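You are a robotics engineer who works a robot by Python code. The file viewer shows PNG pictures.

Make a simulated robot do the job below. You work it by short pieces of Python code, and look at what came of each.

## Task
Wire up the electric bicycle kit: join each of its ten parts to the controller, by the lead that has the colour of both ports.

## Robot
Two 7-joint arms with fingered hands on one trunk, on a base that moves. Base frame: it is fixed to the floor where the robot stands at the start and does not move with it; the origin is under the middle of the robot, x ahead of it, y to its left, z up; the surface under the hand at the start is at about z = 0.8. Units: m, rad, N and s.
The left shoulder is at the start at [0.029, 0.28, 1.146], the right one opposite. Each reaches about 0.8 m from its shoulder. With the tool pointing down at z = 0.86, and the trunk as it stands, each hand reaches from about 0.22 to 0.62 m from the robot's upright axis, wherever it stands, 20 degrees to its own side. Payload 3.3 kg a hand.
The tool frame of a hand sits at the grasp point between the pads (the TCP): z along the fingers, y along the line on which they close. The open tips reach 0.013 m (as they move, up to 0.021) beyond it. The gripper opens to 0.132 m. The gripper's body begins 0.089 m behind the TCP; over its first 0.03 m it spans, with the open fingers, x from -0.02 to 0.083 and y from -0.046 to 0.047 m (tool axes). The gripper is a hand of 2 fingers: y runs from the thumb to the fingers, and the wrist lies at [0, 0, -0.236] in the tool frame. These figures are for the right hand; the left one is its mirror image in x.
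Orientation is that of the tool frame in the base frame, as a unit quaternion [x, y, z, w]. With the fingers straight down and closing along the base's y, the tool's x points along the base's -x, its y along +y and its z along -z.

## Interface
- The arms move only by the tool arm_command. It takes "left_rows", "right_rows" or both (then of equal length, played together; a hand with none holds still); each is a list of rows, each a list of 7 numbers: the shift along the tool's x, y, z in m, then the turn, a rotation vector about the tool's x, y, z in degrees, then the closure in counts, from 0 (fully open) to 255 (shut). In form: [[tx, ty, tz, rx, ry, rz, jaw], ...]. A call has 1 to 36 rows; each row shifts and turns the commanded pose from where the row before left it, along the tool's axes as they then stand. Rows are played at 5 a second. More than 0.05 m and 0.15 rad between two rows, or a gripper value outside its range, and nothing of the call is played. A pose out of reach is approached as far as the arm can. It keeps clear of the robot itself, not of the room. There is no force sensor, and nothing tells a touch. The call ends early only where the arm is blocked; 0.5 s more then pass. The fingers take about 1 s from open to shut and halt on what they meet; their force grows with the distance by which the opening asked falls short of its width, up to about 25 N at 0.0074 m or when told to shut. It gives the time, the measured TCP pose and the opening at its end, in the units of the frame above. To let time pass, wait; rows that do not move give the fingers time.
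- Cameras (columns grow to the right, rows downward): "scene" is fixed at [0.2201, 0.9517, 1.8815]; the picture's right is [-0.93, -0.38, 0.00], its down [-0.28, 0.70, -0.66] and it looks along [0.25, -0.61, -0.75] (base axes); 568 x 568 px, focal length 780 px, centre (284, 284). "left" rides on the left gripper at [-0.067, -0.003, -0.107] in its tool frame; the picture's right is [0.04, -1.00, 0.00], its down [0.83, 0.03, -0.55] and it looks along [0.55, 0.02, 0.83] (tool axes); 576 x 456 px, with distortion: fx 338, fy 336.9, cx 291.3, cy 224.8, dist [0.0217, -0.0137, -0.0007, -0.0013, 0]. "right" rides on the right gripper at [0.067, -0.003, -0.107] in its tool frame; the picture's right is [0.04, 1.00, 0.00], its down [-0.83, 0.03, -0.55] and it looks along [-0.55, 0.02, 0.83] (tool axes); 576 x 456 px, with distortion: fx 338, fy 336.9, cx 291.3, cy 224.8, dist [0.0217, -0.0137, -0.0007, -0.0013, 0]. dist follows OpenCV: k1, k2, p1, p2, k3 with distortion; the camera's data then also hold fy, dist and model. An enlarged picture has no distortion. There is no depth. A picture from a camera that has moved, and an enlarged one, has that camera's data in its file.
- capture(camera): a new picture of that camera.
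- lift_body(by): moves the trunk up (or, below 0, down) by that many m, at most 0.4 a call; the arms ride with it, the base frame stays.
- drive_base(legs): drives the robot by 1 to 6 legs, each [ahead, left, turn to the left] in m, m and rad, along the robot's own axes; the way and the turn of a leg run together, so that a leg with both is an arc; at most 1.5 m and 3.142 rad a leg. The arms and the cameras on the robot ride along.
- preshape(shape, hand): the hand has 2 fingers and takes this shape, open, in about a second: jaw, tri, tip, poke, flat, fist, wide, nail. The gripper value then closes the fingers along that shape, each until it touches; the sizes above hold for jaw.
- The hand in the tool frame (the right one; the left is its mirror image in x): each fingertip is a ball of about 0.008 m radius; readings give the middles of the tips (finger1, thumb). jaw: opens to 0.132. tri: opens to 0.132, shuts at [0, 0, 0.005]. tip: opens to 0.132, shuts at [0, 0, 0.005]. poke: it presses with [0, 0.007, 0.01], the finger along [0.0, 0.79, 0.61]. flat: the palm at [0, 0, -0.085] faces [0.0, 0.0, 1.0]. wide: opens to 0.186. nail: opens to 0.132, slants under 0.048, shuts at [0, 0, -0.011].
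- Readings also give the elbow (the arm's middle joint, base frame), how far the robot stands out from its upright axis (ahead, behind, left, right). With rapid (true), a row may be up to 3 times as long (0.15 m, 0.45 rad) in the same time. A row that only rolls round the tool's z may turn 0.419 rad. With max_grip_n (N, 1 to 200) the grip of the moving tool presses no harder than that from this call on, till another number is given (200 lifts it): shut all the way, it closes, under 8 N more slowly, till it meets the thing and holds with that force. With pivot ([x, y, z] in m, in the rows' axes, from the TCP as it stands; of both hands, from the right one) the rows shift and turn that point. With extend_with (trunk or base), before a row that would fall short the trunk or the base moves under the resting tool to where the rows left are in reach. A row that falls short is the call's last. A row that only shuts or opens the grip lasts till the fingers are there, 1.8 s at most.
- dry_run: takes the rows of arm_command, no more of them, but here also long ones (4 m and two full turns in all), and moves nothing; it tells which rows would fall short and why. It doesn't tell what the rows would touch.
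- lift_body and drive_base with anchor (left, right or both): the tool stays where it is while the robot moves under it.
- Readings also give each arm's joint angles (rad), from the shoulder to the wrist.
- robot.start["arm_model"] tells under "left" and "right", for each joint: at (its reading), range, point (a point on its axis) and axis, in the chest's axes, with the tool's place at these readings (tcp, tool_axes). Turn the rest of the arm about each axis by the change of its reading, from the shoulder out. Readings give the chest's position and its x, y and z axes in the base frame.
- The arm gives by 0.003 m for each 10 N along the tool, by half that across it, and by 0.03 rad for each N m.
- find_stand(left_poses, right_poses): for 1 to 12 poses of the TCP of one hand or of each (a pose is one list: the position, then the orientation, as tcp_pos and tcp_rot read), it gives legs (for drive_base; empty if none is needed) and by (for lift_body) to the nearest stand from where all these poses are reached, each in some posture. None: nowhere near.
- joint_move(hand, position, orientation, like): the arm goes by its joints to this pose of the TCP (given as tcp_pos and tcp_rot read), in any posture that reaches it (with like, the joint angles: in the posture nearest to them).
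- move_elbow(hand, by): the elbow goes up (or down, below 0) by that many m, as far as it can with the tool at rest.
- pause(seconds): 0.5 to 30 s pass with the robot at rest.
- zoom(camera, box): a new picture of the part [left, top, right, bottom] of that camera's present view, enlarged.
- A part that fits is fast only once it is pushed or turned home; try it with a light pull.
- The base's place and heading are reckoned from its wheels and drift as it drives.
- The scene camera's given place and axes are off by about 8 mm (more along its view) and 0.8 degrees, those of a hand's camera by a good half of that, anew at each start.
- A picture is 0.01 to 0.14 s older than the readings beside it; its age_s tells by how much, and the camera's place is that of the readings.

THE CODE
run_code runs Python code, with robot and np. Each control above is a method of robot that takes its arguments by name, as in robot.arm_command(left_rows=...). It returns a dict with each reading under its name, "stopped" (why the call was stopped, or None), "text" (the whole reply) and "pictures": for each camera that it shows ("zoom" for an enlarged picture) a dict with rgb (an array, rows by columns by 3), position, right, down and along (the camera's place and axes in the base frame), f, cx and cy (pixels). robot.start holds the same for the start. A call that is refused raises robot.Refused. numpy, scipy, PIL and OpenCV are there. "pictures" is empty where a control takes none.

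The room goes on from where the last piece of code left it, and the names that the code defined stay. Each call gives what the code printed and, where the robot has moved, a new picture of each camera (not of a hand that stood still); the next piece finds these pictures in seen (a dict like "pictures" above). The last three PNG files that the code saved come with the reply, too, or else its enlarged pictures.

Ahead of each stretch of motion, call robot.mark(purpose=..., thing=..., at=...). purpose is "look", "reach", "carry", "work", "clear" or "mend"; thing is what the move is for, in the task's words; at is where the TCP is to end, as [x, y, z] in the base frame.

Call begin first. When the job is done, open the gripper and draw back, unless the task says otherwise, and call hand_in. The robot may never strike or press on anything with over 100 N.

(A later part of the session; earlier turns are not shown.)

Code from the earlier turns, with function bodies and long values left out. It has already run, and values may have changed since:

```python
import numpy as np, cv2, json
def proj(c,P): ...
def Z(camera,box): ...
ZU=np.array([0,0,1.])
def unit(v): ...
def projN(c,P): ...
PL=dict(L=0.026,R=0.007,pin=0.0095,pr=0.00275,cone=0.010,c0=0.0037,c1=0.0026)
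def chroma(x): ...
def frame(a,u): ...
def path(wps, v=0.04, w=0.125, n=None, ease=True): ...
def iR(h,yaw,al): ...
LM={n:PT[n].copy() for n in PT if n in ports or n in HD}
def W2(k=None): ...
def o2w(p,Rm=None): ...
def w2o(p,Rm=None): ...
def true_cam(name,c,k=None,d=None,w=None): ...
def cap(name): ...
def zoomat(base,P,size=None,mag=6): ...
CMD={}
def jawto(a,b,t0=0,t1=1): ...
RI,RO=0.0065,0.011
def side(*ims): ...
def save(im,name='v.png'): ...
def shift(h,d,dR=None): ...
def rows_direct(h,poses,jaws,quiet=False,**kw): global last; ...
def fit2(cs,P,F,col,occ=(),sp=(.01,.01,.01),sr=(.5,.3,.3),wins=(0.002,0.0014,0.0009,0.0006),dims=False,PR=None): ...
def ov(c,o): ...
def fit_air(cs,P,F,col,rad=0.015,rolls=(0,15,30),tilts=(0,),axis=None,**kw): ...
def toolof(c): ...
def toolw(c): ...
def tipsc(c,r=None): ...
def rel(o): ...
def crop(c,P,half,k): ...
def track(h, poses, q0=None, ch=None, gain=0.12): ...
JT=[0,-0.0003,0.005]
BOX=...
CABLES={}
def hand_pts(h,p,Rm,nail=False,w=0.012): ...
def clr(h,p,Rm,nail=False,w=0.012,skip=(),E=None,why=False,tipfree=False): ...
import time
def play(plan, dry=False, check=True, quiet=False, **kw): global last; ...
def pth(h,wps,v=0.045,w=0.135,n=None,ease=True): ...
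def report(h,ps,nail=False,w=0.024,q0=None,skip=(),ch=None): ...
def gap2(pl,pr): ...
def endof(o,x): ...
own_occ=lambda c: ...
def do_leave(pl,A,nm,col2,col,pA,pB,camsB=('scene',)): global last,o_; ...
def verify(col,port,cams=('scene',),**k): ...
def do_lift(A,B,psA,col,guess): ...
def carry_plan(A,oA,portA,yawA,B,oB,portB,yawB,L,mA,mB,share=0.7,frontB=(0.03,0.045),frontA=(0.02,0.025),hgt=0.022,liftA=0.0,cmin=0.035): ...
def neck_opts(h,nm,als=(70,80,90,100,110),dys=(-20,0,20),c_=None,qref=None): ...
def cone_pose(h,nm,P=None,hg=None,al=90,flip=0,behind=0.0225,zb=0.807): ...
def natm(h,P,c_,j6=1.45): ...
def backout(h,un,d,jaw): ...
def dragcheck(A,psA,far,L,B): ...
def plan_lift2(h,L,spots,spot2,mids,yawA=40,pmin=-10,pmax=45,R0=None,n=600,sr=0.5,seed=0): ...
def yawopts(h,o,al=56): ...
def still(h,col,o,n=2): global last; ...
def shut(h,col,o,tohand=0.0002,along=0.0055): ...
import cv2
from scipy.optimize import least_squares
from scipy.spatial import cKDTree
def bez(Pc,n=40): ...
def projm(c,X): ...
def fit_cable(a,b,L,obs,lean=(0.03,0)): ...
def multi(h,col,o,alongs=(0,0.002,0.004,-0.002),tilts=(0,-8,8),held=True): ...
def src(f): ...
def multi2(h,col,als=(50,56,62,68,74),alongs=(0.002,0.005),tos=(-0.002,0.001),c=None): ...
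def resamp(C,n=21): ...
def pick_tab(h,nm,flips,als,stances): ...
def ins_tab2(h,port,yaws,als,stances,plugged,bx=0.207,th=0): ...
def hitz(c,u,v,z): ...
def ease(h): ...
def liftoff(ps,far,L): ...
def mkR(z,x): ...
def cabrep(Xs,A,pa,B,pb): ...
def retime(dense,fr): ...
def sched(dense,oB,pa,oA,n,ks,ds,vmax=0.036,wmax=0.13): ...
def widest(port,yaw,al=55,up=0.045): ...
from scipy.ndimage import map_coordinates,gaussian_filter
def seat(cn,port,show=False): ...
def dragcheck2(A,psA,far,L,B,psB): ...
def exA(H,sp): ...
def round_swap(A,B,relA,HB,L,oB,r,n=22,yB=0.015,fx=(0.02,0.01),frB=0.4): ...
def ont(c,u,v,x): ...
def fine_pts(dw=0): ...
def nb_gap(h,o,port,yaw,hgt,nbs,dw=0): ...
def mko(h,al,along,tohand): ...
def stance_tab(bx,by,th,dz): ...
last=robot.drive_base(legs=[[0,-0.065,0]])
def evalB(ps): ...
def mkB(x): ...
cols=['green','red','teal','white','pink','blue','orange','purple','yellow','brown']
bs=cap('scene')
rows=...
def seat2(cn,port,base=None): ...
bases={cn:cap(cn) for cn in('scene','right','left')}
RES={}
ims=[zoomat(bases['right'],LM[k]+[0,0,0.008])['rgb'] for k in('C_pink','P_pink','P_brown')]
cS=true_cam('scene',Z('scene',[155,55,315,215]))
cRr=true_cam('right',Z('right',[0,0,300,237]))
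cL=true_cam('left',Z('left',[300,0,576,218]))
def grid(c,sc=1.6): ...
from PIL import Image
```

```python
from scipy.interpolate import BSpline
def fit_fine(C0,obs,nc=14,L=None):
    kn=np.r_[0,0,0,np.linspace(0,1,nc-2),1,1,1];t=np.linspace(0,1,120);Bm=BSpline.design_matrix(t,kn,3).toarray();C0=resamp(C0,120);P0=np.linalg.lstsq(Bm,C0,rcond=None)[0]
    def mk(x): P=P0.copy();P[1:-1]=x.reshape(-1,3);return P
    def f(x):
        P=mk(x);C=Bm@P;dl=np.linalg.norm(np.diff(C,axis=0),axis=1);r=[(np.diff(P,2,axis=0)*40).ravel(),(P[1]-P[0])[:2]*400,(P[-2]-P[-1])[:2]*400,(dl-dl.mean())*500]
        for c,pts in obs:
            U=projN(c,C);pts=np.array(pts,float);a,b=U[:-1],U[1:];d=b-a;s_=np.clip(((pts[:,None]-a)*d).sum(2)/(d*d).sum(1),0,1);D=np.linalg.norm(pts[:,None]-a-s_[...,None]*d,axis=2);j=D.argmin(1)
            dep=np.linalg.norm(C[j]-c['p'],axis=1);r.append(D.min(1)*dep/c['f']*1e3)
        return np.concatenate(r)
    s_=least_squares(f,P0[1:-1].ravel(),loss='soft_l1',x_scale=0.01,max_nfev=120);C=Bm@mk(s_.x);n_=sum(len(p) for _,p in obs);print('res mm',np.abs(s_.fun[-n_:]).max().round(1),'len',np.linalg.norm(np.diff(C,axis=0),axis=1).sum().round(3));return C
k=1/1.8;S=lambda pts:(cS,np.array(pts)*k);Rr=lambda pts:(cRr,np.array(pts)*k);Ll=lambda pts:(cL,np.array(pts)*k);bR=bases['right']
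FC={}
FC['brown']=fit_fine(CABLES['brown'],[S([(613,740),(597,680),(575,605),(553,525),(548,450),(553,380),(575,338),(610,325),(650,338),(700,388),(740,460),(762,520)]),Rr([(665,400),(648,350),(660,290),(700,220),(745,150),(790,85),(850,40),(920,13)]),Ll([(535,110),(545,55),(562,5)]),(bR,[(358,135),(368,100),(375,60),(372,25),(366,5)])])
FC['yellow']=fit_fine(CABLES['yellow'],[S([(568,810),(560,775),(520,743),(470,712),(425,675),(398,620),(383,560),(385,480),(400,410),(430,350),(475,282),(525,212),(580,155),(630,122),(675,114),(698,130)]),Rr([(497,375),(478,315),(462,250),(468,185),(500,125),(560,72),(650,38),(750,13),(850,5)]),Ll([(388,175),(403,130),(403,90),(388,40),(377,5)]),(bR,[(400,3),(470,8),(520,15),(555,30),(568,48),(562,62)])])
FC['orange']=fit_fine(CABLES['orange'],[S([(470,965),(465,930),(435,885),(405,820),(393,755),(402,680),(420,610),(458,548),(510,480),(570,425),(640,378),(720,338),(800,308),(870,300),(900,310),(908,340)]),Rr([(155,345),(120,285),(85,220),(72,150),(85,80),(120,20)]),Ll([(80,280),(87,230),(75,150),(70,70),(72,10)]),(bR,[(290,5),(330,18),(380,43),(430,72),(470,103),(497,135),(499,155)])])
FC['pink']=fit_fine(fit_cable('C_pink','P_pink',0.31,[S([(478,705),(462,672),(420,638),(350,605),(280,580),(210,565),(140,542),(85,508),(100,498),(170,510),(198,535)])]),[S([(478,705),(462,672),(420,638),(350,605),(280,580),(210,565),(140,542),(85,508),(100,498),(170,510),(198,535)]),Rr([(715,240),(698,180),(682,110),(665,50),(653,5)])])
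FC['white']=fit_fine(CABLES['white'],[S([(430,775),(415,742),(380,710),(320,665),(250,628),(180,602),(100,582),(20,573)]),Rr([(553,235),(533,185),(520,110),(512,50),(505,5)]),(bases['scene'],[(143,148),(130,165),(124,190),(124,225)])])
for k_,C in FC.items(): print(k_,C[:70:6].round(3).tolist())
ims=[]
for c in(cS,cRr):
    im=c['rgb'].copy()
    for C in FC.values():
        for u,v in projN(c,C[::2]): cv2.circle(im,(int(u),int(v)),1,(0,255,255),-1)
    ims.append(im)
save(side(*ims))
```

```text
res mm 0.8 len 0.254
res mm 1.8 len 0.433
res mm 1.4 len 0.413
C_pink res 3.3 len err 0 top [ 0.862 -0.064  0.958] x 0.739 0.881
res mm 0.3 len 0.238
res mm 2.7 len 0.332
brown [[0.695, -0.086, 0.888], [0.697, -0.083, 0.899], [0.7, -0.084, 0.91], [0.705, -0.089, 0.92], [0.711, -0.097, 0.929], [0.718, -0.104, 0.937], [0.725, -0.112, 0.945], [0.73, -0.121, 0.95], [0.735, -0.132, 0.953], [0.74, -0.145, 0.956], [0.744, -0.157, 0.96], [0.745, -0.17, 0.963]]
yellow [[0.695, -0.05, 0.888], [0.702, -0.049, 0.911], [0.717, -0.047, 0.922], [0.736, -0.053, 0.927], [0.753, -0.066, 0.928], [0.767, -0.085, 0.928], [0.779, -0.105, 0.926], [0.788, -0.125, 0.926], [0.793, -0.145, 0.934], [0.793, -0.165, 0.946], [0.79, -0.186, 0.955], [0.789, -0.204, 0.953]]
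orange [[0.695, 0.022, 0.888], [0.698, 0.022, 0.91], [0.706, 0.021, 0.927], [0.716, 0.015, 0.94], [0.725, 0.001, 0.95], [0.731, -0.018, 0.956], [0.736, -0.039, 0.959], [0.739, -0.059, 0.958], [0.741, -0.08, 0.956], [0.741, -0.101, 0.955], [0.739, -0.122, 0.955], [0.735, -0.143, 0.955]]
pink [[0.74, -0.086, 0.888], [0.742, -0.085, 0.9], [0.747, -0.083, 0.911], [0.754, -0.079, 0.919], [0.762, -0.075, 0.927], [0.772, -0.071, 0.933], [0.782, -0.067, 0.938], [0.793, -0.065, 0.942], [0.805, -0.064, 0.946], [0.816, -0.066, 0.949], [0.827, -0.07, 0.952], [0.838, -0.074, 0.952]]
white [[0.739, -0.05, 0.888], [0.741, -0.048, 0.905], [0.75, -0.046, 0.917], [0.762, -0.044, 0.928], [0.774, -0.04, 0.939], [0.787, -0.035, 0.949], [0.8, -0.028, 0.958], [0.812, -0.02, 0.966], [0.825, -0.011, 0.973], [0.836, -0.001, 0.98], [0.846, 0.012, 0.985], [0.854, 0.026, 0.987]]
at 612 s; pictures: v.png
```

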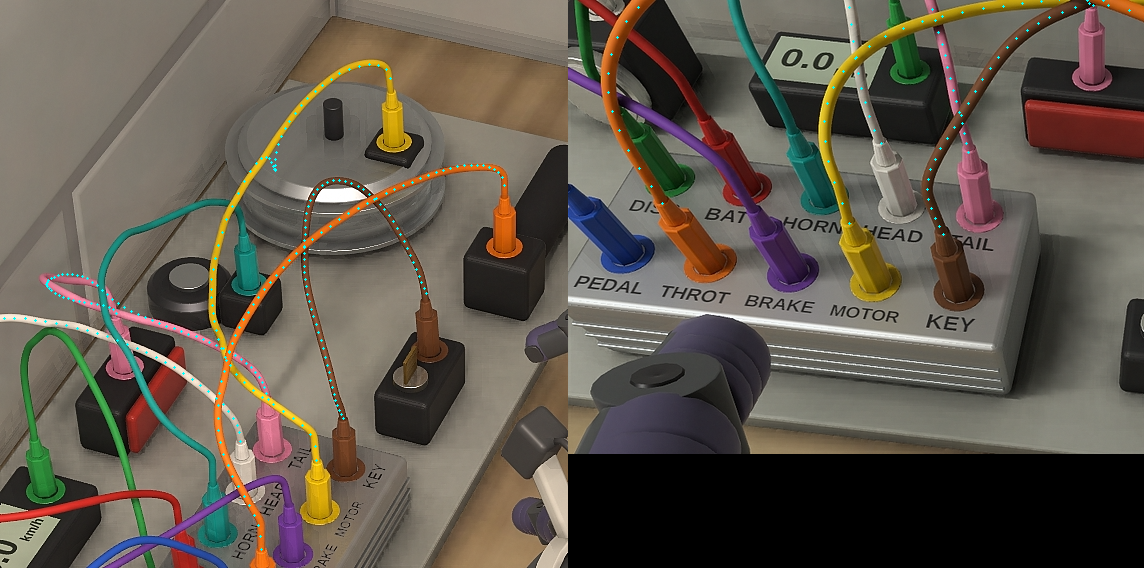

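```python
for k_,C in FC.items():
    CABLES[k_]=C[::2]
c=zoomat(bases['right'],LM['C_pink']+[0,0,0.012]);P=LM['C_pink']+[0,0,PL['L']/2];oP=fit_air([c],P,frame(-ZU,c['p']-P),'pink',rad=0.004,rolls=(0,15,30),sp=(.002,.002,.003));print('flat normals',np.degrees(np.arctan2(oP['F'][1,1],oP['F'][0,1]))%45,oP['n'])
CB=np.vstack([FC[k_][:80] for k_ in FC]+[FC['brown'][80:],FC['orange'][80:],resamp(CABLES['purple'],80)[:30]]);CBT=cKDTree(CB)
NB=np.array([LM[k_] for k_ in('C_brown','C_yellow','C_white','C_purple','P_brown','C_pink')])
_fp={}
def fine_gap(T,yaw,al,w,pink=True,why=False):
    key=round(w,4)
    if key not in _fp:
        P=np.vstack(list(fine_pts((w*1e3-9)/2).values()));Xc,rc=hand_pts('right',np.zeros(3),np.eye(3),w=w);k=[5,6,7,8,9,15,16,17,18,19,20,21,22,23,24];_fp[key]=np.r_[P,np.c_[Xc[k],rc[k]]]
    P=_fp[key];Rm=iR('right',yaw,al);X=T+(P[:,:3]-JT)@Rm.T;r=P[:,3];o={}
    o['cable']=(CBT.query(X)[0]-r).min()-0.0023
    D=X[:,None]-NB[None];rho=np.hypot(D[...,0],D[...,1]);z=D[...,2]
    d1=np.hypot(np.maximum(0,rho-0.00675),np.maximum(0,z-0.0265))+np.minimum(0,rho-0.00675)*(z<0.0265);d2=np.hypot(rho-np.interp(z,[0.0257,0.0363],[0.0041,0.0026]),np.maximum(0,z-0.0363));g=(np.minimum(d1,d2)-r[:,None]).min(0)
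    for n_,v in zip(('brown','yellow','white','purple','Pbrown','pink'),g):
        if n_!='pink' or pink: o[n_]=v
    b=BOX['key'];o['key']=(np.linalg.norm(np.c_[np.maximum(0,np.maximum(b[0]-X[:,0],X[:,0]-b[1])),np.maximum(0,np.maximum(b[2]-X[:,1],X[:,1]-b[3])),np.maximum(0,X[:,2]-b[4])],axis=1)-r).min()
    return {k_:round(v*1e3,1) for k_,v in o.items()} if why else min(o.values())
Tg=LM['C_pink']+[0,0,0.0195]
for al in(55,62,70):
    for yaw in(20,25,30,35): print(al,yaw,{k_:float(v) for k_,v in fine_gap(Tg,yaw,al,0.018,pink=False,why=True).items()})
```

```text
flat normals 10.015472018510849 134
55 20 {'cable': -2.7, 'brown': 9.1, 'yellow': -0.3, 'white': 6.3, 'purple': 30.2, 'Pbrown': 52.8, 'key': 34.1}
55 25 {'cable': 0.4, 'brown': 6.5, 'yellow': 3.1, 'white': 7.2, 'purple': 35.0, 'Pbrown': 49.8, 'key': 34.3}
55 30 {'cable': 4.3, 'brown': 4.1, 'yellow': 7.2, 'white': 8.3, 'purple': 39.5, 'Pbrown': 46.6, 'key': 35.4}
55 35 {'cable': 2.6, 'brown': 2.2, 'yellow': 10.8, 'white': 9.5, 'purple': 43.9, 'Pbrown': 43.9, 'key': 36.7}
62 20 {'cable': -1.0, 'brown': 8.4, 'yellow': -1.3, 'white': 6.3, 'purple': 29.8, 'Pbrown': 47.7, 'key': 27.6}
62 25 {'cable': 2.4, 'brown': 5.7, 'yellow': 3.3, 'white': 7.2, 'purple': 34.8, 'Pbrown': 43.4, 'key': 27.4}
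62 30 {'cable': 6.0, 'brown': 2.9, 'yellow': 6.6, 'white': 8.3, 'purple': 40.0, 'Pbrown': 38.5, 'key': 27.5}
62 35 {'cable': 2.3, 'brown': 0.5, 'yellow': 9.9, 'white': 9.5, 'purple': 44.4, 'Pbrown': 34.6, 'key': 27.6}
70 20 {'cable': -0.0, 'brown': 8.0, 'yellow': -1.0, 'white': 6.3, 'purple': 29.6, 'Pbrown': 43.1, 'key': 20.5}
70 25 {'cable': 4.8, 'brown': 4.9, 'yellow': 2.0, 'white': 7.2, 'purple': 35.0, 'Pbrown': 37.0, 'key': 19.0}
70 30 {'cable': 6.2, 'brown': 1.5, 'yellow': 5.6, 'white': 8.3, 'purple': 40.3, 'Pbrown': 30.7, 'key': 17.5}
70 35 {'cable': 2.6, 'brown': -1.9, 'yellow': 9.5, 'white': 9.5, 'purple': 45.0, 'Pbrown': 25.4, 'key': 17.0}
at 612 s; pictures: 2580_zoom.png
```

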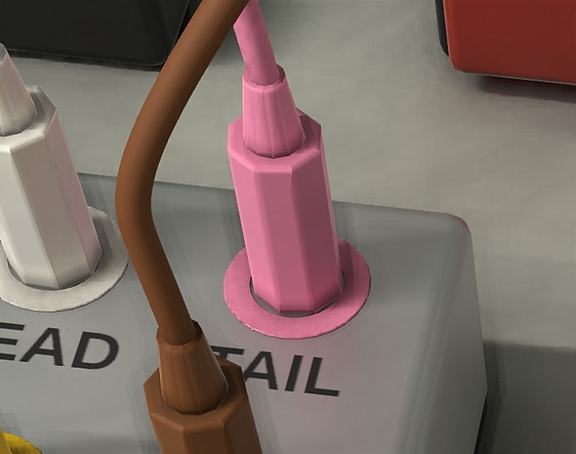

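```python
print(CMD['right'],JT,PL,W2())
print({k:(v*1e3).round(1) for k,v in LM.items() if k[0]=='C'})
im=verify('pink','C_pink',('scene',))
im+=verify('brown','C_brown',('scene',))
c=cap('scene');z1=zoomat(c,LM['C_pink']+[0,0,0.03],size=0.2)
from PIL import Image
Image.fromarray(z1['rgb'] if 'rgb' in z1 else z1['im']).save('a.png')
r=robot.capture(camera='right');Image.fromarray(r['pictures']['right']['rgb']).save('b.png')
```

```text
(array([ 0.585, -0.16 ,  0.975]), array([[ 0.49809735,  0.08715574,  0.86272992],
       [ 0.04357787, -0.9961947 ,  0.07547909],
       [ 0.8660254 ,  0.        , -0.5       ]])) [0, -0.0003, 0.005] {'L': 0.0257, 'R': 0.00675, 'pin': 0.0095, 'pr': 0.00275, 'cone': 0.0106, 'c0': 0.0041, 'c1': 0.0026} (array([0.00206476, 0.00008806, 0.        ]), array([[ 0.99999829,  0.00184781,  0.        ],
       [-0.00184781,  0.99999829,  0.        ],
       [ 0.        ,  0.        ,  1.        ]]))
{'C_blue': array([695.2,  58.4, 851.8]), 'C_brown': array([695.4, -85.9, 851.8]), 'C_green': array([739.2,  58.4, 851.8]), 'C_orange': array([695.3,  22.3, 851.9]), 'C_pink': array([739.5, -85.8, 851.9]), 'C_purple': array([695.3, -13.8, 851.9]), 'C_red': array([739.3,  22.3, 851.8]), 'C_teal': array([739.4, -13.7, 851.8]), 'C_white': array([739.4, -49.7, 851.9]), 'C_yellow': array([695.4, -49.8, 851.9])}
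C_pink scene face [ 0.1 -0.   0.8] tilt [-1.2 -0.6] 129 132
C_brown scene face [ 0.1  0.1 -0.2] tilt [-0.5  1.1] 121 141
at 612 s; pictures: a.png, b.png
```

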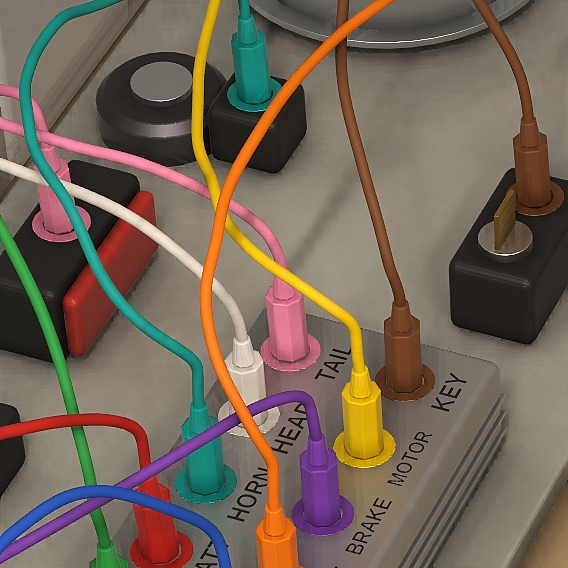

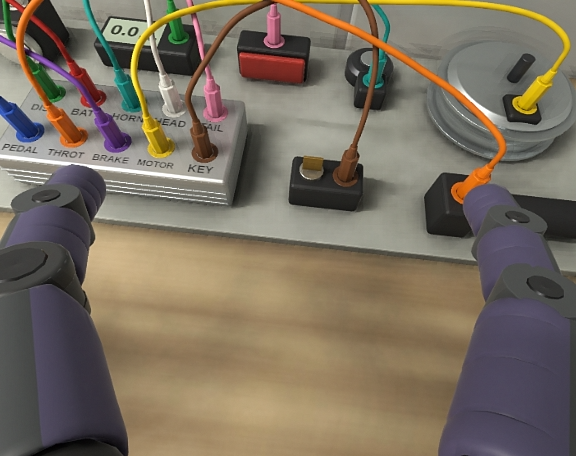

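```python
Tg=LM['C_pink']+np.array([0,0,0.0195])
for yaw in (20,24,27,30,33):
    for al in (55,60,65):
        print(yaw,al,fine_gap(Tg,yaw,al,0.018,pink=False,why=True))
for k in FC: print(k,(np.array(FC[k])[::max(1,len(FC[k])//14)]*1e3).round(0).tolist())
print(BOX['key'])
```

```text
20 55 {'cable': np.float64(-2.7), 'brown': np.float64(9.1), 'yellow': np.float64(-0.3), 'white': np.float64(6.3), 'purple': np.float64(30.2), 'Pbrown': np.float64(52.8), 'key': np.float64(34.1)}
20 60 {'cable': np.float64(-1.6), 'brown': np.float64(8.5), 'yellow': np.float64(-1.2), 'white': np.float64(6.3), 'purple': np.float64(29.8), 'Pbrown': np.float64(49.1), 'key': np.float64(29.5)}
20 65 {'cable': np.float64(-0.6), 'brown': np.float64(8.2), 'yellow': np.float64(-0.9), 'white': np.float64(6.3), 'purple': np.float64(29.7), 'Pbrown': np.float64(45.9), 'key': np.float64(24.9)}
24 55 {'cable': np.float64(-0.1), 'brown': np.float64(7.0), 'yellow': np.float64(2.4), 'white': np.float64(7.0), 'purple': np.float64(34.0), 'Pbrown': np.float64(50.4), 'key': np.float64(34.2)}
24 60 {'cable': np.float64(0.7), 'brown': np.float64(6.4), 'yellow': np.float64(2.2), 'white': np.float64(7.0), 'purple': np.float64(33.9), 'Pbrown': np.float64(46.1), 'key': np.float64(29.3)}
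24 65 {'cable': np.float64(2.5), 'brown': np.float64(6.0), 'yellow': np.float64(2.5), 'white': np.float64(7.0), 'purple': np.float64(33.8), 'Pbrown': np.float64(41.9), 'key': np.float64(24.4)}
27 55 {'cable': np.float64(1.9), 'brown': np.float64(5.6), 'yellow': np.float64(4.7), 'white': np.float64(7.7), 'purple': np.float64(36.8), 'Pbrown': np.float64(48.8), 'key': np.float64(34.6)}
27 60 {'cable': np.float64(3.3), 'brown': np.float64(4.8), 'yellow': np.float64(4.9), 'white': np.float64(7.7), 'purple': np.float64(36.9), 'Pbrown': np.float64(43.4), 'key': np.float64(29.6)}
27 65 {'cable': np.float64(5.3), 'brown': np.float64(4.4), 'yellow': np.float64(4.2), 'white': np.float64(7.7), 'purple': np.float64(37.0), 'Pbrown': np.float64(38.5), 'key': np.float64(24.5)}
30 55 {'cable': np.float64(4.3), 'brown': np.float64(4.1), 'yellow': np.float64(7.2), 'white': np.float64(8.3), 'purple': np.float64(39.5), 'Pbrown': np.float64(46.6), 'key': np.float64(35.4)}
30 60 {'cable': np.float64(6.0), 'brown': np.float64(3.1), 'yellow': np.float64(7.0), 'white': np.float64(8.3), 'purple': np.float64(39.9), 'Pbrown': np.float64(40.7), 'key': np.float64(30.0)}
30 65 {'cable': np.float64(6.0), 'brown': np.float64(2.7), 'yellow': np.float64(6.1), 'white': np.float64(8.3), 'purple': np.float64(40.1), 'Pbrown': np.float64(35.3), 'key': np.float64(23.8)}
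33 55 {'cable': np.float64(4.0), 'brown': np.float64(2.8), 'yellow': np.float64(9.5), 'white': np.float64(9.0), 'purple': np.float64(42.3), 'Pbrown': np.float64(44.9), 'key': np.float64(36.4)}
33 60 {'cable': np.float64(3.8), 'brown': np.float64(1.6), 'yellow': np.float64(8.8), 'white': np.float64(9.0), 'purple': np.float64(42.8), 'Pbrown': np.float64(38.5), 'key': np.float64(30.0)}
33 65 {'cable': np.float64(3.8), 'brown': np.float64(0.9), 'yellow': np.float64(8.2), 'white': np.float64(9.0), 'purple': np.float64(43.1), 'Pbrown': np.float64(32.6), 'key': np.float64(23.5)}
brown [[695.0, -86.0, 888.0], [698.0, -83.0, 903.0], [703.0, -87.0, 916.0], [711.0, -97.0, 929.0], [720.0, -106.0, 940.0], [728.0, -118.0, 949.0], [735.0, -132.0, 953.0], [741.0, -149.0, 957.0], [745.0, -166.0, 962.0], [742.0, -182.0, 964.0], [733.0, -194.0, 957.0], [723.0, -201.0, 944.0], [714.0, -204.0, 929.0], [705.0, -204.0, 914.0], [698.0, -203.0, 897.0]]
yellow [[695.0, -50.0, 888.0], [706.0, -48.0, 916.0], [730.0, -50.0, 926.0], [753.0, -66.0, 928.0], [771.0, -92.0, 928.0], [785.0, -118.0, 926.0], [793.0, -145.0, 934.0], [792.0, -172.0, 950.0], [789.0, -198.0, 956.0], [792.0, -217.0, 937.0], [801.0, -238.0, 921.0], [809.0, -265.0, 921.0], [809.0, -294.0, 922.0], [803.0, -323.0, 924.0], [788.0, -348.0, 922.0]]
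orange [[695.0, 22.0, 888.0], [700.0, 22.0, 916.0], [712.0, 18.0, 936.0], [725.0, 1.0, 950.0], [732.0, -25.0, 958.0], [738.0, -52.0, 958.0], [741.0, -80.0, 956.0], [740.0, -108.0, 955.0], [736.0, -136.0, 955.0], [728.0, -163.0, 956.0], [717.0, -189.0, 955.0], [707.0, -215.0, 950.0], [698.0, -241.0, 942.0], [691.0, -266.0, 931.0], [686.0, -288.0, 915.0]]
pink [[740.0, -86.0, 888.0], [743.0, -84.0, 904.0], [751.0, -81.0, 916.0], [762.0, -75.0, 927.0], [775.0, -70.0, 935.0], [790.0, -65.0, 941.0], [805.0, -64.0, 946.0], [820.0, -67.0, 950.0], [834.0, -73.0, 953.0], [849.0, -77.0, 948.0], [861.0, -81.0, 939.0], [868.0, -87.0, 927.0], [868.0, -96.0, 915.0], [862.0, -106.0, 904.0], [854.0, -118.0, 895.0]]
white [[739.0, -50.0, 888.0], [744.0, -47.0, 909.0], [757.0, -45.0, 925.0], [774.0, -40.0, 939.0], [791.0, -33.0, 952.0], [808.0, -23.0, 963.0], [825.0, -11.0, 973.0], [840.0, 3.0, 982.0], [852.0, 21.0, 987.0], [858.0, 41.0, 985.0], [860.0, 62.0, 978.0], [859.0, 82.0, 967.0], [856.0, 100.0, 953.0], [853.0, 116.0, 939.0], [849.0, 130.0, 922.0]]
[0.69, 0.6965, -0.185, -0.166, 0.867]
at 612 s; pictures: none, as the robot has not moved
```

```python
from scipy.optimize import minimize
from scipy.interpolate import PchipInterpolator as PCH
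xs_=np.array([0.665,0.695,0.712,0.727,Tg[0]])
def mkp(v,n=28):
    W=np.r_[v.reshape(4,4),[[Tg[1]*1e3,Tg[2]*1e3,28,62]]]
    f=PCH(xs_,W);x=np.linspace(xs_[0],xs_[-1],n);return x,f(x)
def gaps(v,w=0.018,n=28):
    x,W=mkp(v,n);return np.array([min(fine_gap(np.array([a,b[0]*1e-3,b[1]*1e-3]),b[2],b[3],w,pink=False),9) for a,b in zip(x,W)])
def costf(v):
    g=gaps(v,n=20);W=np.r_[v.reshape(4,4),[[Tg[1]*1e3,Tg[2]*1e3,28,62]]];sl=np.diff(W,axis=0)/np.diff(xs_*1e3)[:,None]
    return np.exp(-g/0.0015).sum()+0.02*(np.diff(sl,axis=0)**2).sum()+0.01*(sl[:,2:]**2).sum()
v0=np.array([[-88,893,8,62],[-86,891,12,62],[-86,886,18,62],[-86,878,24,62]],float).ravel()
print((gaps(v0)*1e3).round(1))
t0=time.time();res=minimize(costf,v0,method='L-BFGS-B',options=dict(maxiter=60,eps=0.05));print(time.time()-t0,res.fun)
print(res.x.reshape(4,4).round(1));print((gaps(res.x)*1e3).round(1));vB=res.x.copy()
```

```text
[22.8 20.7 18.7 16.6 14.4 12.4 10.5  9.   7.7  6.9  6.2  5.3  4.9  4.9
  5.3  5.6  6.   6.   5.7  5.5  4.8  3.5  2.3  1.7  1.4  1.5  2.5  4.1]
32.48054623603821 0.4341150530106492
[[-88.2 893.3   7.9  62. ]
 [-85.1 890.6  11.4  62.1]
 [-85.9 885.6  18.7  62.4]
 [-85.7 883.5  23.1  59.9]]
[23.1 20.9 18.7 16.4 14.1 12.  10.   8.3  7.   6.1  5.7  5.9  5.8  5.7
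  6.   5.9  6.   6.1  5.9  5.5  5.7  5.4  5.2  5.2  4.9  5.   3.4  4.1]
at 612 s; pictures: none, as the robot has not moved
```

```python
def TP(T,yaw,al,off=np.zeros(3)):
    Rm=iR('right',yaw,al);p,Rq=w2o(np.array(T)-Rm@JT,Rm);return (p+off,Rq)
xB,WB=mkp(vB,n=40)
wayB=[(np.array([a,b[0]*1e-3,b[1]*1e-3]),b[2],b[3]) for a,b in zip(xB,WB)]
g0=TP(*wayB[0])
ps1=pth('right',[TP([0.625,-0.098,0.912],7,61.5),g0],v=0.035)
ps2=path([TP(*x) for x in wayB[::3]],v=0.016,w=0.07)
print(len(ps1),len(ps2))
q_=report('right',ps1,w=0.06);q_=report('right',ps2,w=0.018,q0=q_,skip=('C_pink',))
ms,qs,E=track('right',ps1+ps2);print('elbow y',E[:,1].min().round(3),'gap',gap2([CMD['left']],ps1+ps2))
print(play({'right':(ps1+ps2,220)},dry=True))
print(last['right_elbow'] if 'right_elbow' in last else [k for k in last if 'elbow' in k])
# clearance of the closing fingers on the first stretch
jw=jawto(0,220,0,0.75)
for i,(p,Rm) in enumerate(ps1):
    w_=0.132*(1-jw((i+1)/len(ps1))/255);print(i,p.round(3),round(w_,3),clr('right',*o2w(p,Rm),w=min(0.132,w_+0.03),why=True))
```

```text
6 8
right 6 rows, margin 0.23 at 4 clear (24.6, 'C_yellow') at 5 end [ 0.12 -0.16 -0.98  1.26  0.8  -0.41  1.68]
right 8 rows, margin 0.25 at 0 clear (-3.6, 'C_yellow') at 7 end [ 0.44  0.06 -1.01  1.04  0.2  -0.3   2.09]
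elbow y -0.353 gap 118
14 rows; ok
True
[0.2147, -0.3392, 1.0523]
0 [ 0.586 -0.151  0.967] 0.107 (93.6, 'cab_orange')
1 [ 0.592 -0.129  0.949] 0.081 (94.0, 'cab_orange')
2 [ 0.604 -0.11   0.93 ] 0.056 (86.5, 'cab_yellow')
3 [ 0.622 -0.096  0.912] 0.031 (62.8, 'C_yellow')
4 [ 0.648 -0.089  0.899] 0.018 (34.2, 'C_yellow')
5 [ 0.659 -0.088  0.896] 0.018 (22.5, 'C_yellow')
at 612 s; pictures: scene
```

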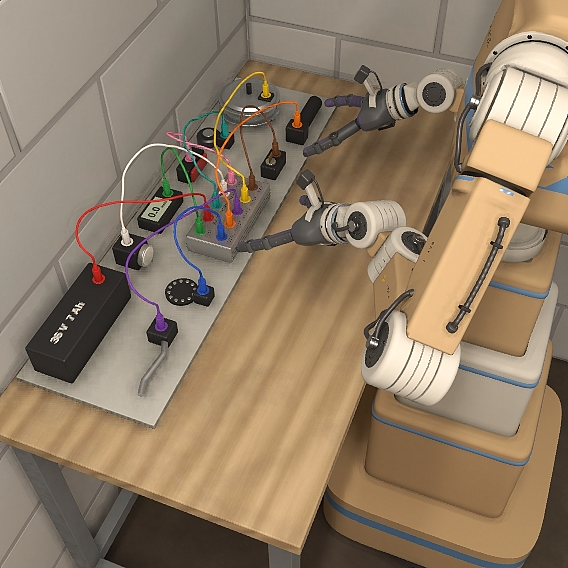

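```python
robot.mark(purpose='mend',thing='pink plug at the controller (1 mm short of home)',at=[float(x) for x in TP(Tg,28,62)[0]])
play({'right':(ps1,jawto(0,220,0,0.75))},max_grip_n=5)
b=cap('right')
ims=[]
for port,col in (('C_brown','brown'),('C_yellow','yellow'),('C_pink','pink')):
    P=LM[port]+[0,0,PL['L']/2];c=zoomat(b,P,size=0.06)
    try:
        o=fit_air([c],P,frame(-ZU,c['p']-P),col,rad=0,rolls=(0,15,30),sp=(.001,.001,.003),occ=own_occ(c));print(port,((o['P']-P)*1e3).round(1),o['n'],o['N'])
    except Exception as e: print(port,e)
print((tipsc(b)*1e3).round(1),wayB[0][0])
```

```text
right t 613.5 p [0.6555, -0.0892, 0.894] err mm/mrad [-3.3 -1.3 -1.7] [1. 4. 1.] w 0.0229 marg 0.29 stop None
C_brown [ 1.  -0.6  2.2] 119 164
C_yellow [ 0.9 -0.7  1.7] 107 128
C_pink [ 0.6  1.1 -1.6] 71 96
[[ 664.7 -108.5  894.3]
 [ 659.2  -68.5  894.3]] [ 0.665      -0.08815581  0.89333137]
at 614 s; pictures: scene, right, 2593_zoom.png, 2594_zoom.png, 2595_zoom.png
```

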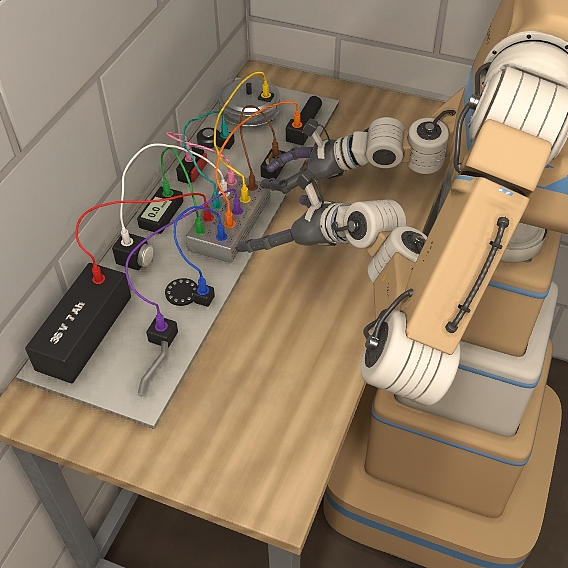

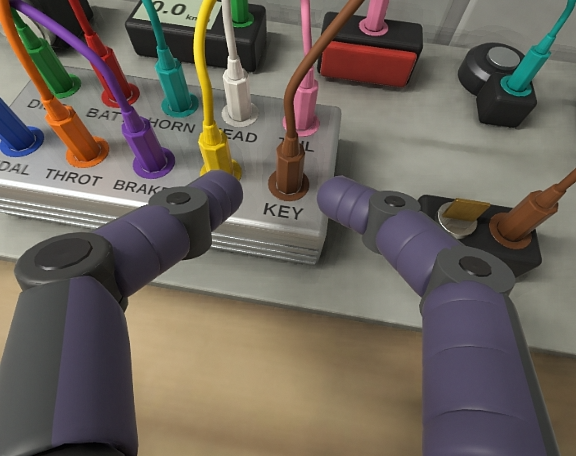

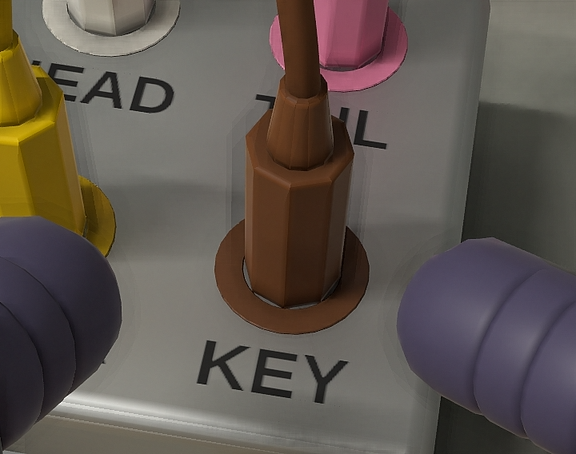

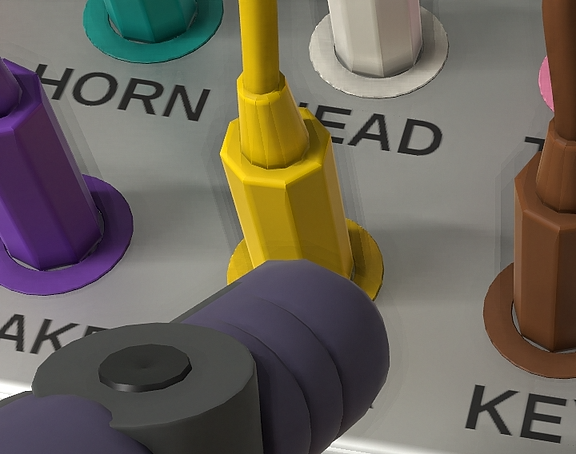

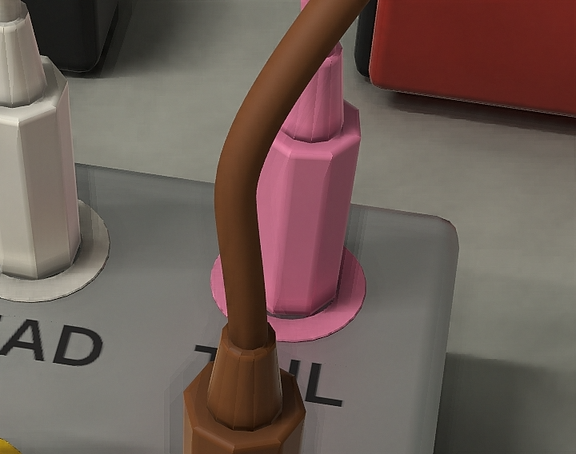

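```python
r_=robot.capture(camera='right');print([k for k in r_ if k not in('text','pictures')]);print(r_['text'][:900])
b=cap('right');print(o2w(*toolof(b))[0],o2w(*CMD['right'])[0])
for port,col in (('C_brown','brown'),('C_yellow','yellow'),('C_white','white'),('C_purple','purple'),('C_teal','teal'),('C_pink','pink')):
    P=LM[port]+[0,0,PL['L']/2];c=zoomat(b,P,size=0.06)
    try:
        o=fit_air([c],P,frame(-ZU,c['p']-P),col,rad=0,rolls=(0,15,30),sp=(.002,.002,.002),occ=own_occ(c));v=unit(P-c['p']);d=o['P']-P;d=d-v*(d@v);print(port,((o['P']-P)*1e3).round(1),(d*1e3).round(1),o['n'],o['N'])
    except Exception as e: print(port,e)
```

```text
['stopped', 'taken']
taken
[ 0.65790087 -0.09141034  0.8966691 ] [ 0.66066852 -0.08906     0.89567887]
C_brown [ 1.2 -0.6  2. ] [ 1.7 -0.5  1.3] 120 165
C_yellow [ 0.9 -0.7  1.6] [ 1.4 -0.4  0.9] 106 129
C_white [ 0.5 -0.8 -0.8] [ 0.  -1.  -0.3] 92 144
C_purple [ 1.4 -0.2  1.7] [1.7 0.  1.3] 133 163
C_teal [-1.3 -2.2  1.2] [ 0.4 -1.2 -0.3] 83 154
C_pink [ 1.6 -1.3 -1.8] [-0.1 -1.4 -0.2] 63 112
at 614 s; pictures: 2602_zoom.png, 2603_zoom.png, 2604_zoom.png
```

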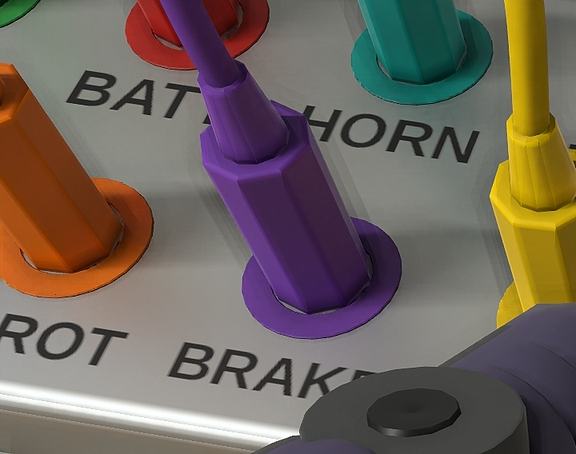

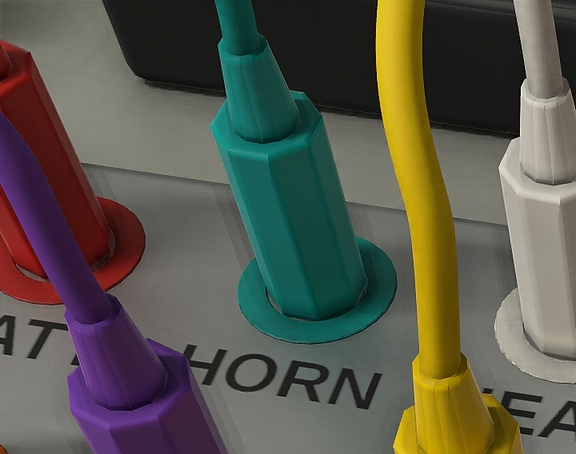

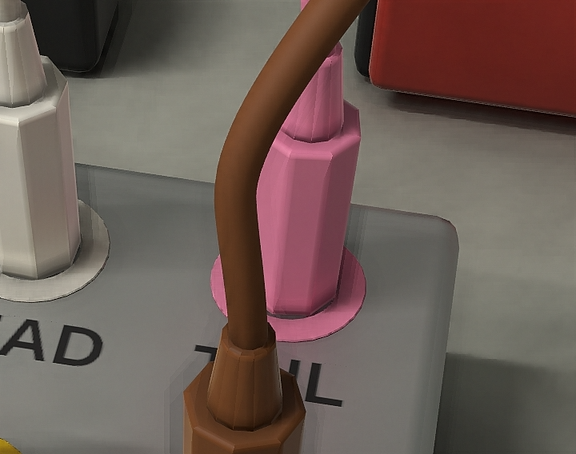

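```python
import cv2
b=cap('right');c=zoomat(b,tipsc(b).mean(0),size=0.09)
print(c.keys())
im=c['rgb'].copy() if 'rgb' in c else c['im'].copy()
p,Rm=toolw(c)
for P in tipsc(c):
    u,v=proj(c,P);dep=(P-c['p'])@c['M'][2];cv2.circle(im,(int(u),int(v)),int(0.008*c['f']/dep),(0,255,0),1)
for w_,colr in ((0.024,(255,255,0)),):
    for k,A in fine_pts((w_*1e3-9)/2).items():
        for a in A:
            P=p+Rm@a[:3];u,v=proj(c,P);dep=(P-c['p'])@c['M'][2];cv2.circle(im,(int(u),int(v)),max(1,int(a[3]*c['f']/dep)),colr,1)
Image.fromarray(im).save('a.png')
print(last['right_fingertips'],last['right_width'],np.round(last['right_joint angles'],2),last['right_tcp_pos'],CMD['right'][0]);print(last['text'][:1500])
```

```text
dict_keys(['p', 'M', 'f', 'fy', 'cx', 'cy', 'dist', 'rgb', 'p0', 'M0', 'name'])
[[-0.0001, 0.0179, 0.0059], [0.0, -0.0225, 0.0053]] 0.0229 [ 0.16 -0.11 -1.1   1.27  0.87 -0.48  1.75] [0.6555, -0.0892, 0.894] [ 0.65876737 -0.08793093  0.89567887]
t: 613.5
left_tcp_pos: [0.5691, 0.101, 0.9703]
left_tcp_rot: [0.167, 0.866, -0.09, 0.462]
left_width: 0.1323
left_shape: jaw
left_fingertips: [[0.0, 0.0743, 0.005], [0.0001, -0.0741, 0.0051]]
left_joint angles: [0.185, 0.878, -1.283, 2.271, 0.66, -0.806, 2.039]
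left_elbow: [0.2764, 0.4026, 1.1407]
right_tcp_pos: [0.6555, -0.0892, 0.894]
right_tcp_rot: [0.856, 0.06, 0.512, -0.037]
right_width: 0.0229
right_shape: jaw
right_fingertips: [[-0.0001, 0.0179, 0.0059], [0.0, -0.0225, 0.0053]]
right_joint angles: [0.161, -0.113, -1.096, 1.271, 0.869, -0.482, 1.749]
right_elbow: [0.2858, -0.304, 1.0622]
right joints allow a turn about the tool's z of: [0.0, -6.283]
trunk travel left (down, up): [-0.623, 0.137]
robot x, y, heading: [0.2077, -0.079, 0.002]
stands out: [0.468, 0.309, 0.555, 0.336]
chest position: [0.2127, -0.0813, 1.3419]
chest axes: [[1.0, -0.0001, -0.0051], [0.0001, 1.0, -0.0014], [0.0051, 0.0014, 1.0]]
at 614 s; pictures: a.png
```

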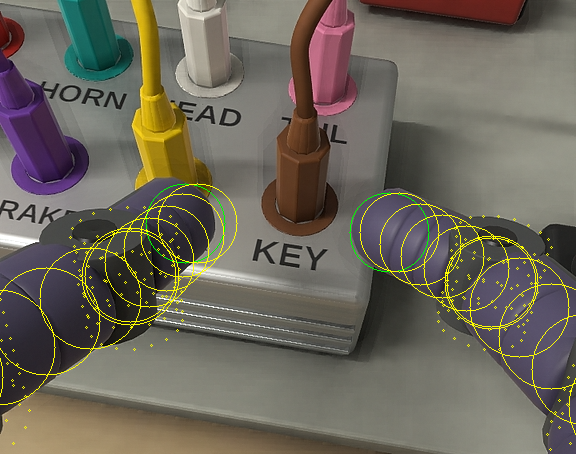

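```python
k_=int(np.argmin(abs(xB-0.712)))
ps=path([CMD['right']]+[TP(*x) for x in wayB[4:k_:4]]+[TP(*wayB[k_])],v=0.014,w=0.07)
print(len(ps),wayB[k_])
play({'right':(ps,220)},max_grip_n=25)
b=cap('right');print((tipsc(b)*1e3).round(1),last['right_fingertips'])
print(o2w(*toolof(b))[0],o2w(*CMD['right'])[0])
for port,col in (('C_brown','brown'),('C_yellow','yellow'),('C_pink','pink')):
    P=LM[port]+[0,0,PL['L']/2];c=zoomat(b,P,size=0.06)
    try:
        o=fit_air([c],P,frame(-ZU,c['p']-P),col,rad=0,rolls=(0,15,30),sp=(.002,.002,.002),occ=own_occ(c));print(port,((o['P']-P)*1e3).round(1),o['n'],o['N'])
    except Exception as e: print(port,e)
```

```text
6 (array([ 0.71273362, -0.08592782,  0.88544439]), np.float64(18.971800990237774), np.float64(62.37013250727088))
right t 615.3 p [0.7056, -0.0865, 0.8874] err mm/mrad [-1.1 -0.1 -0.4] [-2. -1. -1.] w 0.0168 marg 0.41 stop None
[[ 716.1 -103.3  884.6]
 [ 705.3  -71.8  884.5]] [[0.0, 0.0167, 0.0052], [-0.0006, -0.0166, 0.0048]]
[ 0.70653853 -0.08891031  0.88688802] [ 0.70864197 -0.08765167  0.88776318]
C_brown [ 0.   0.1 -0.2] 89 143
C_yellow max() iterable argument is empty
C_pink [ 1.3 -0.1 -0.7] 96 123
at 615 s; pictures: scene, right, 2610_zoom.png, 2611_zoom.png, 2612_zoom.png
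```

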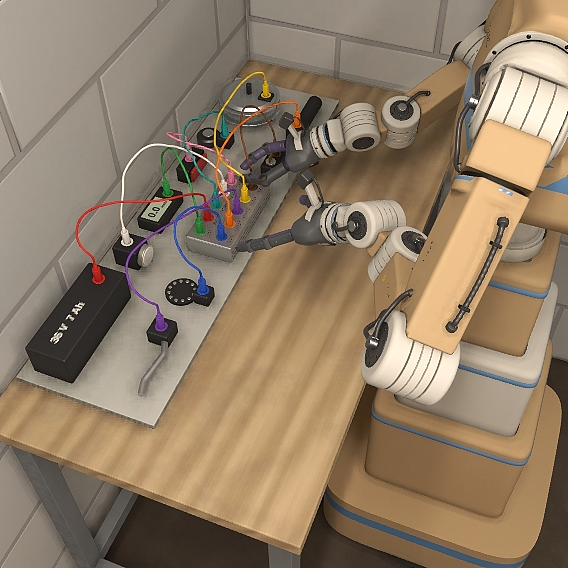

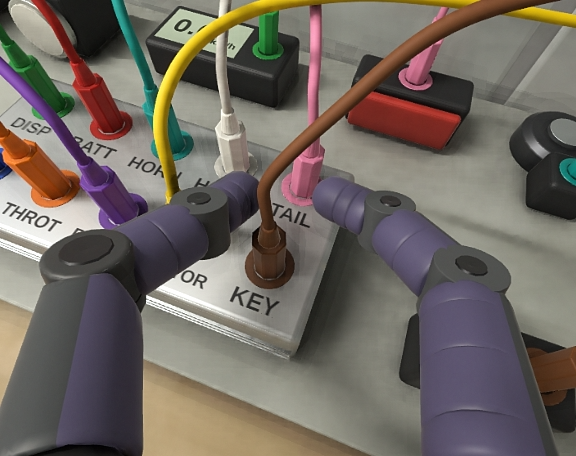

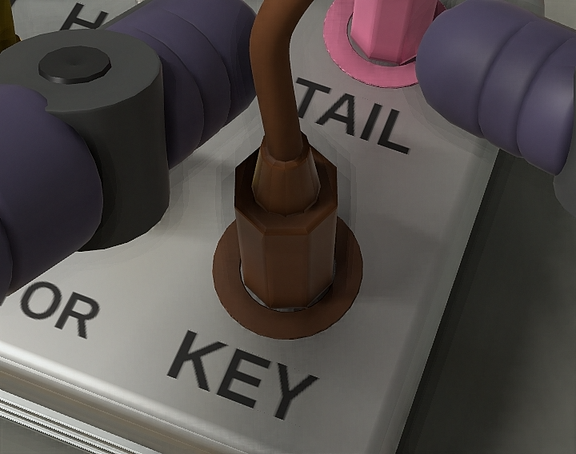

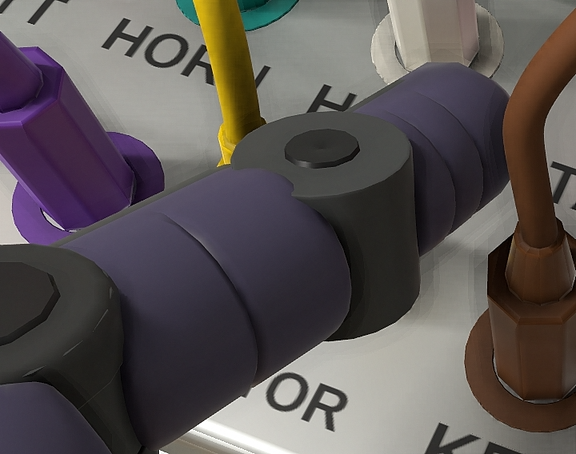

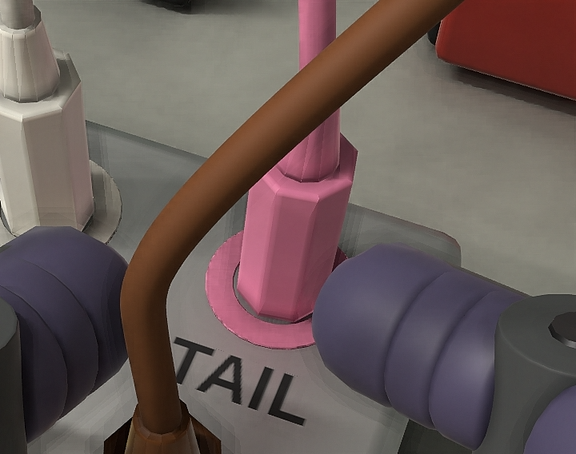

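```python
offB=np.array([0.0014,0.0012,0.0006])
print([round(fine_gap(*x,0.020,pink=True)*1e3,1) for x in wayB[k_::2]+[wayB[-1]]])
print(fine_gap(*wayB[-1],0.020,why=True))
ps=path([CMD['right']]+[TP(*x,off=offB) for x in wayB[k_+3:-1:3]]+[TP(*wayB[-1],off=offB)],v=0.008,w=0.06)
print(len(ps))
play({'right':(ps,213)})
b=cap('right');print((tipsc(b)*1e3).round(1),(tipsc(b).mean(0)-Tg).round(4),last['right_fingertips'])
P=LM['C_pink']+[0,0,PL['L']/2+0.0008];c=zoomat(b,P,size=0.05)
oK=fit_air([c],P,frame(-ZU,c['p']-P),'pink',rad=0,rolls=(0,15,30),sp=(.001,.001,.001),occ=own_occ(c));oK['c']=c
print(((oK['P']-P)*1e3).round(1),rel(oK))
Image.fromarray(np.asarray(ov(c,oK))).save('a.png')
```

```text
[np.float64(5.4), np.float64(5.0), np.float64(5.1), np.float64(4.8), np.float64(3.3), np.float64(1.8), np.float64(1.9), np.float64(3.1), np.float64(3.1)]
{'cable': np.float64(5.0), 'brown': np.float64(4.4), 'yellow': np.float64(5.0), 'white': np.float64(7.2), 'purple': np.float64(37.6), 'Pbrown': np.float64(40.3), 'pink': np.float64(3.1), 'key': np.float64(27.7)}
6
right t 616.9 p [0.7341, -0.0869, 0.8733] err mm/mrad [-1.1 -1.2 -1. ] [ 4.  6. -2.] w 0.0205 marg 0.45 stop None
[[ 750.3 -102.9  872.5]
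 [ 732.3  -69.   872.7]] [ 0.0018 -0.0001  0.0012] [[-0.0004, 0.0194, 0.0044], [0.0003, -0.019, 0.0053]]
[1.2 0.2 0.3] along 6.7 tohand 0.8 side -0.3 mm; alpha 58.6 sidetilt 1.6 roll -15.1; n 67/119 rms 0.13
at 617 s; pictures: scene, right, a.png
```

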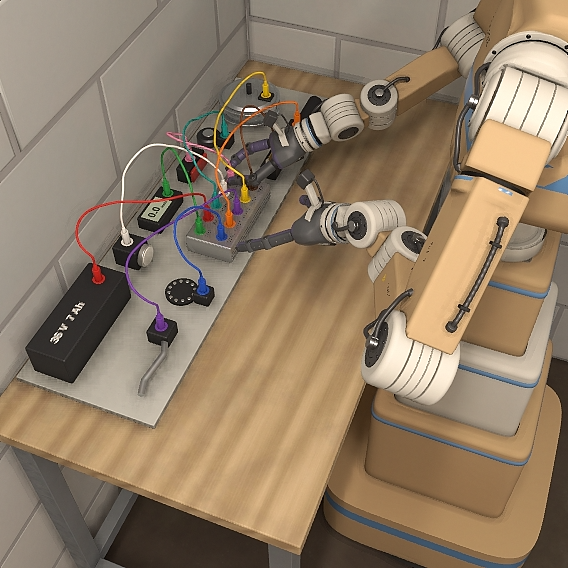

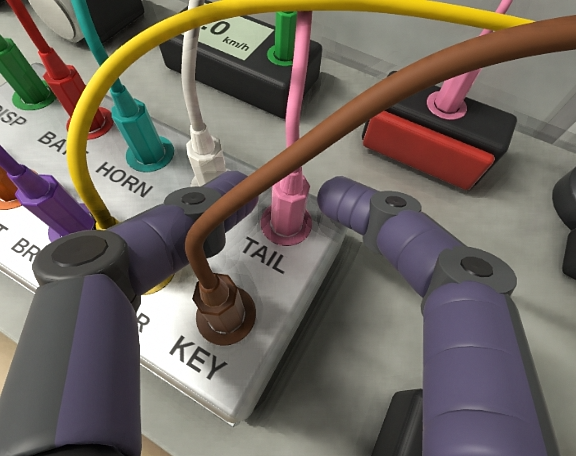

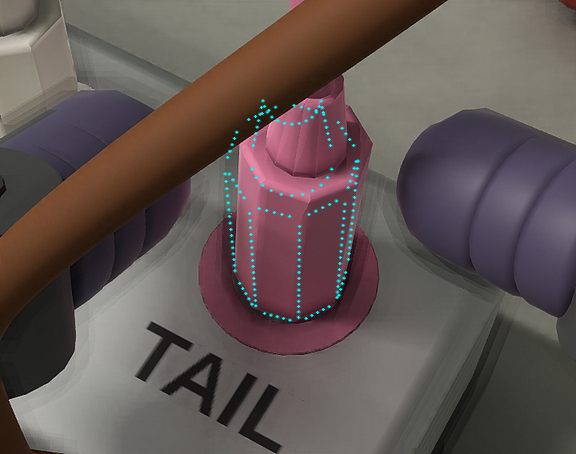

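```python
b=cap('right');P=LM['C_pink']+[0,0,PL['L']/2+0.0008];c=zoomat(b,P,size=0.05)
best_=[]
for a in (0,10,20,30,40):
  for dx in (0,0.001):
    F=frame(-ZU,np.array([np.cos(np.radians(a)),np.sin(np.radians(a)),0]))
    o=fit2([c],P+[dx,-dx*0.7,0],F,'pink',wins=(0.0014,0.0009,0.0006),sp=(.0015,.0015,.001),occ=own_occ(c))
    if o: o['c']=c;best_.append(o);print(a,((o['P']-P)*1e3).round(1),np.degrees(o['F'][:2,0]).round(1),round(o['score'],1),rel(o))
oK=max(best_,key=lambda o:o['score'])
Image.fromarray(np.asarray(ov(c,oK))).save('a.png')
```

```text
0 [0.8 0.1 0. ] [2.2 0.1] 40.5 along 7.0 tohand 1.0 side -0.5 mm; alpha 59.8 sidetilt 1.2 roll 6.1; n 48/93 rms 0.14
0 [ 2.1 -0.1  0.4] [-2.1  1.3] 118.3 along 6.6 tohand -0.4 side 0.3 mm; alpha 63.1 sidetilt -1.8 roll -16.8; n 127/145 rms 0.07
10 [0.5 0.1 0.2] [0.9 0. ] 46.1 along 6.8 tohand 1.1 side -0.6 mm; alpha 61.0 sidetilt 0.7 roll -13.6; n 52/112 rms 0.14
10 [ 2.1 -0.1  0.4] [-2.2  1.3] 117.6 along 6.6 tohand -0.4 side 0.3 mm; alpha 63.2 sidetilt -1.8 roll -16.8; n 126/145 rms 0.07
20 [ 1.2  0.1 -0.2] [2.9 0.3] 52.6 along 7.2 tohand 0.7 side -0.3 mm; alpha 59.2 sidetilt 1.4 roll -15.0; n 60/126 rms 0.14
20 [ 2.1 -0.1  0.5] [-2.2  1.3] 115.9 along 6.6 tohand -0.4 side 0.3 mm; alpha 63.2 sidetilt -1.8 roll -16.8; n 124/143 rms 0.08
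30 [1.  0.  0.2] [3.  0.1] 46.4 along 6.8 tohand 1.0 side -0.3 mm; alpha 59.1 sidetilt 1.6 roll -12.5; n 55/114 rms 0.15
30 [ 1.5 -0.3  1.2] [-2.4  0.8] 56.7 along 5.8 tohand 0.2 side 0.3 mm; alpha 63.6 sidetilt -1.6 roll -9.0; n 64/117 rms 0.12
40 [1.2 0.2 0.1] [3.1 0.1] 37.9 along 6.9 tohand 0.8 side -0.4 mm; alpha 59.1 sidetilt 1.7 roll -0.3; n 43/94 rms 0.14
40 [ 2.1 -0.1  0.4] [-2.1  1.3] 118.7 along 6.6 tohand -0.4 side 0.3 mm; alpha 63.1 sidetilt -1.8 roll -16.8; n 127/145 rms 0.07
at 617 s; pictures: a.png
```

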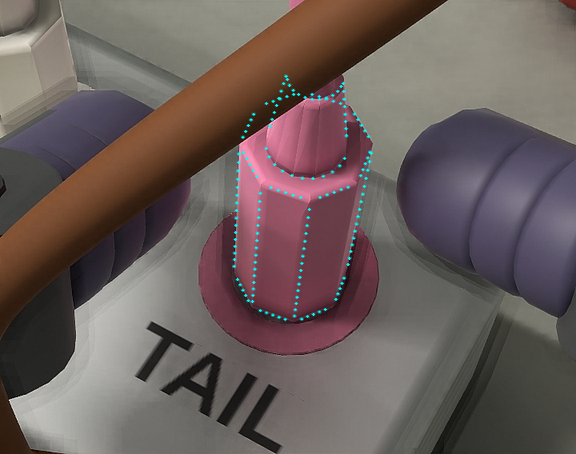

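```python
robot.mark(purpose='reach',thing='pink plug at the controller',at=[float(x) for x in CMD['right'][0]])
g=shift('right',CMD['right'][1][:,1]*0.0003)
rows_direct('right',[g],[255],max_grip_n=5)
def pinkfit(prev):
    b=cap('right');c=zoomat(b,prev['P'],size=0.05)
    os_=[fit2([c],prev['P']+d,prev['F'],'pink',wins=(0.0014,0.0009,0.0006),sp=(.0015,.0015,.002),occ=own_occ(c)) for d in (np.zeros(3),np.array([0,0,-0.001]),np.array([0,0,0.001]),np.array([-0.001,0,0]))]
    o=max([x for x in os_ if x],key=lambda o:o['score']);o['c']=c
    print(((o['P']+o['F'][:,0]*PL['L']/2-LM['C_pink'])*1e3).round(1),np.degrees(o['F'][:2,0]).round(1),rel(o));Image.fromarray(np.asarray(ov(c,o))).save('a.png');return o
oK2=pinkfit(oK);print(last['right_fingertips'])
verify('pink','C_pink',('scene',));
Image.fromarray(np.asarray(ov(oK2['c'],oK2))).save('a.png')
```

```text
right t 618.3 p [0.7342, -0.0869, 0.8732] err mm/mrad [-1.1 -1.  -1.1] [ 4.  7. -2.] w 0.0087 marg 0.45 stop None
[1.5 0.3 1.2] [-1.3  0.8] along 6.5 tohand -0.3 side -0.0 mm; alpha 62.6 sidetilt -1.0 roll -17.0; n 110/131 rms 0.08
[[-0.0001, 0.0132, 0.0047], [-0.0006, -0.0132, 0.0053]]
C_pink scene face [-0.2  0.2  0.3] tilt [-1.5  0.3] 63 70
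at 618 s; pictures: scene, right, a.png
```

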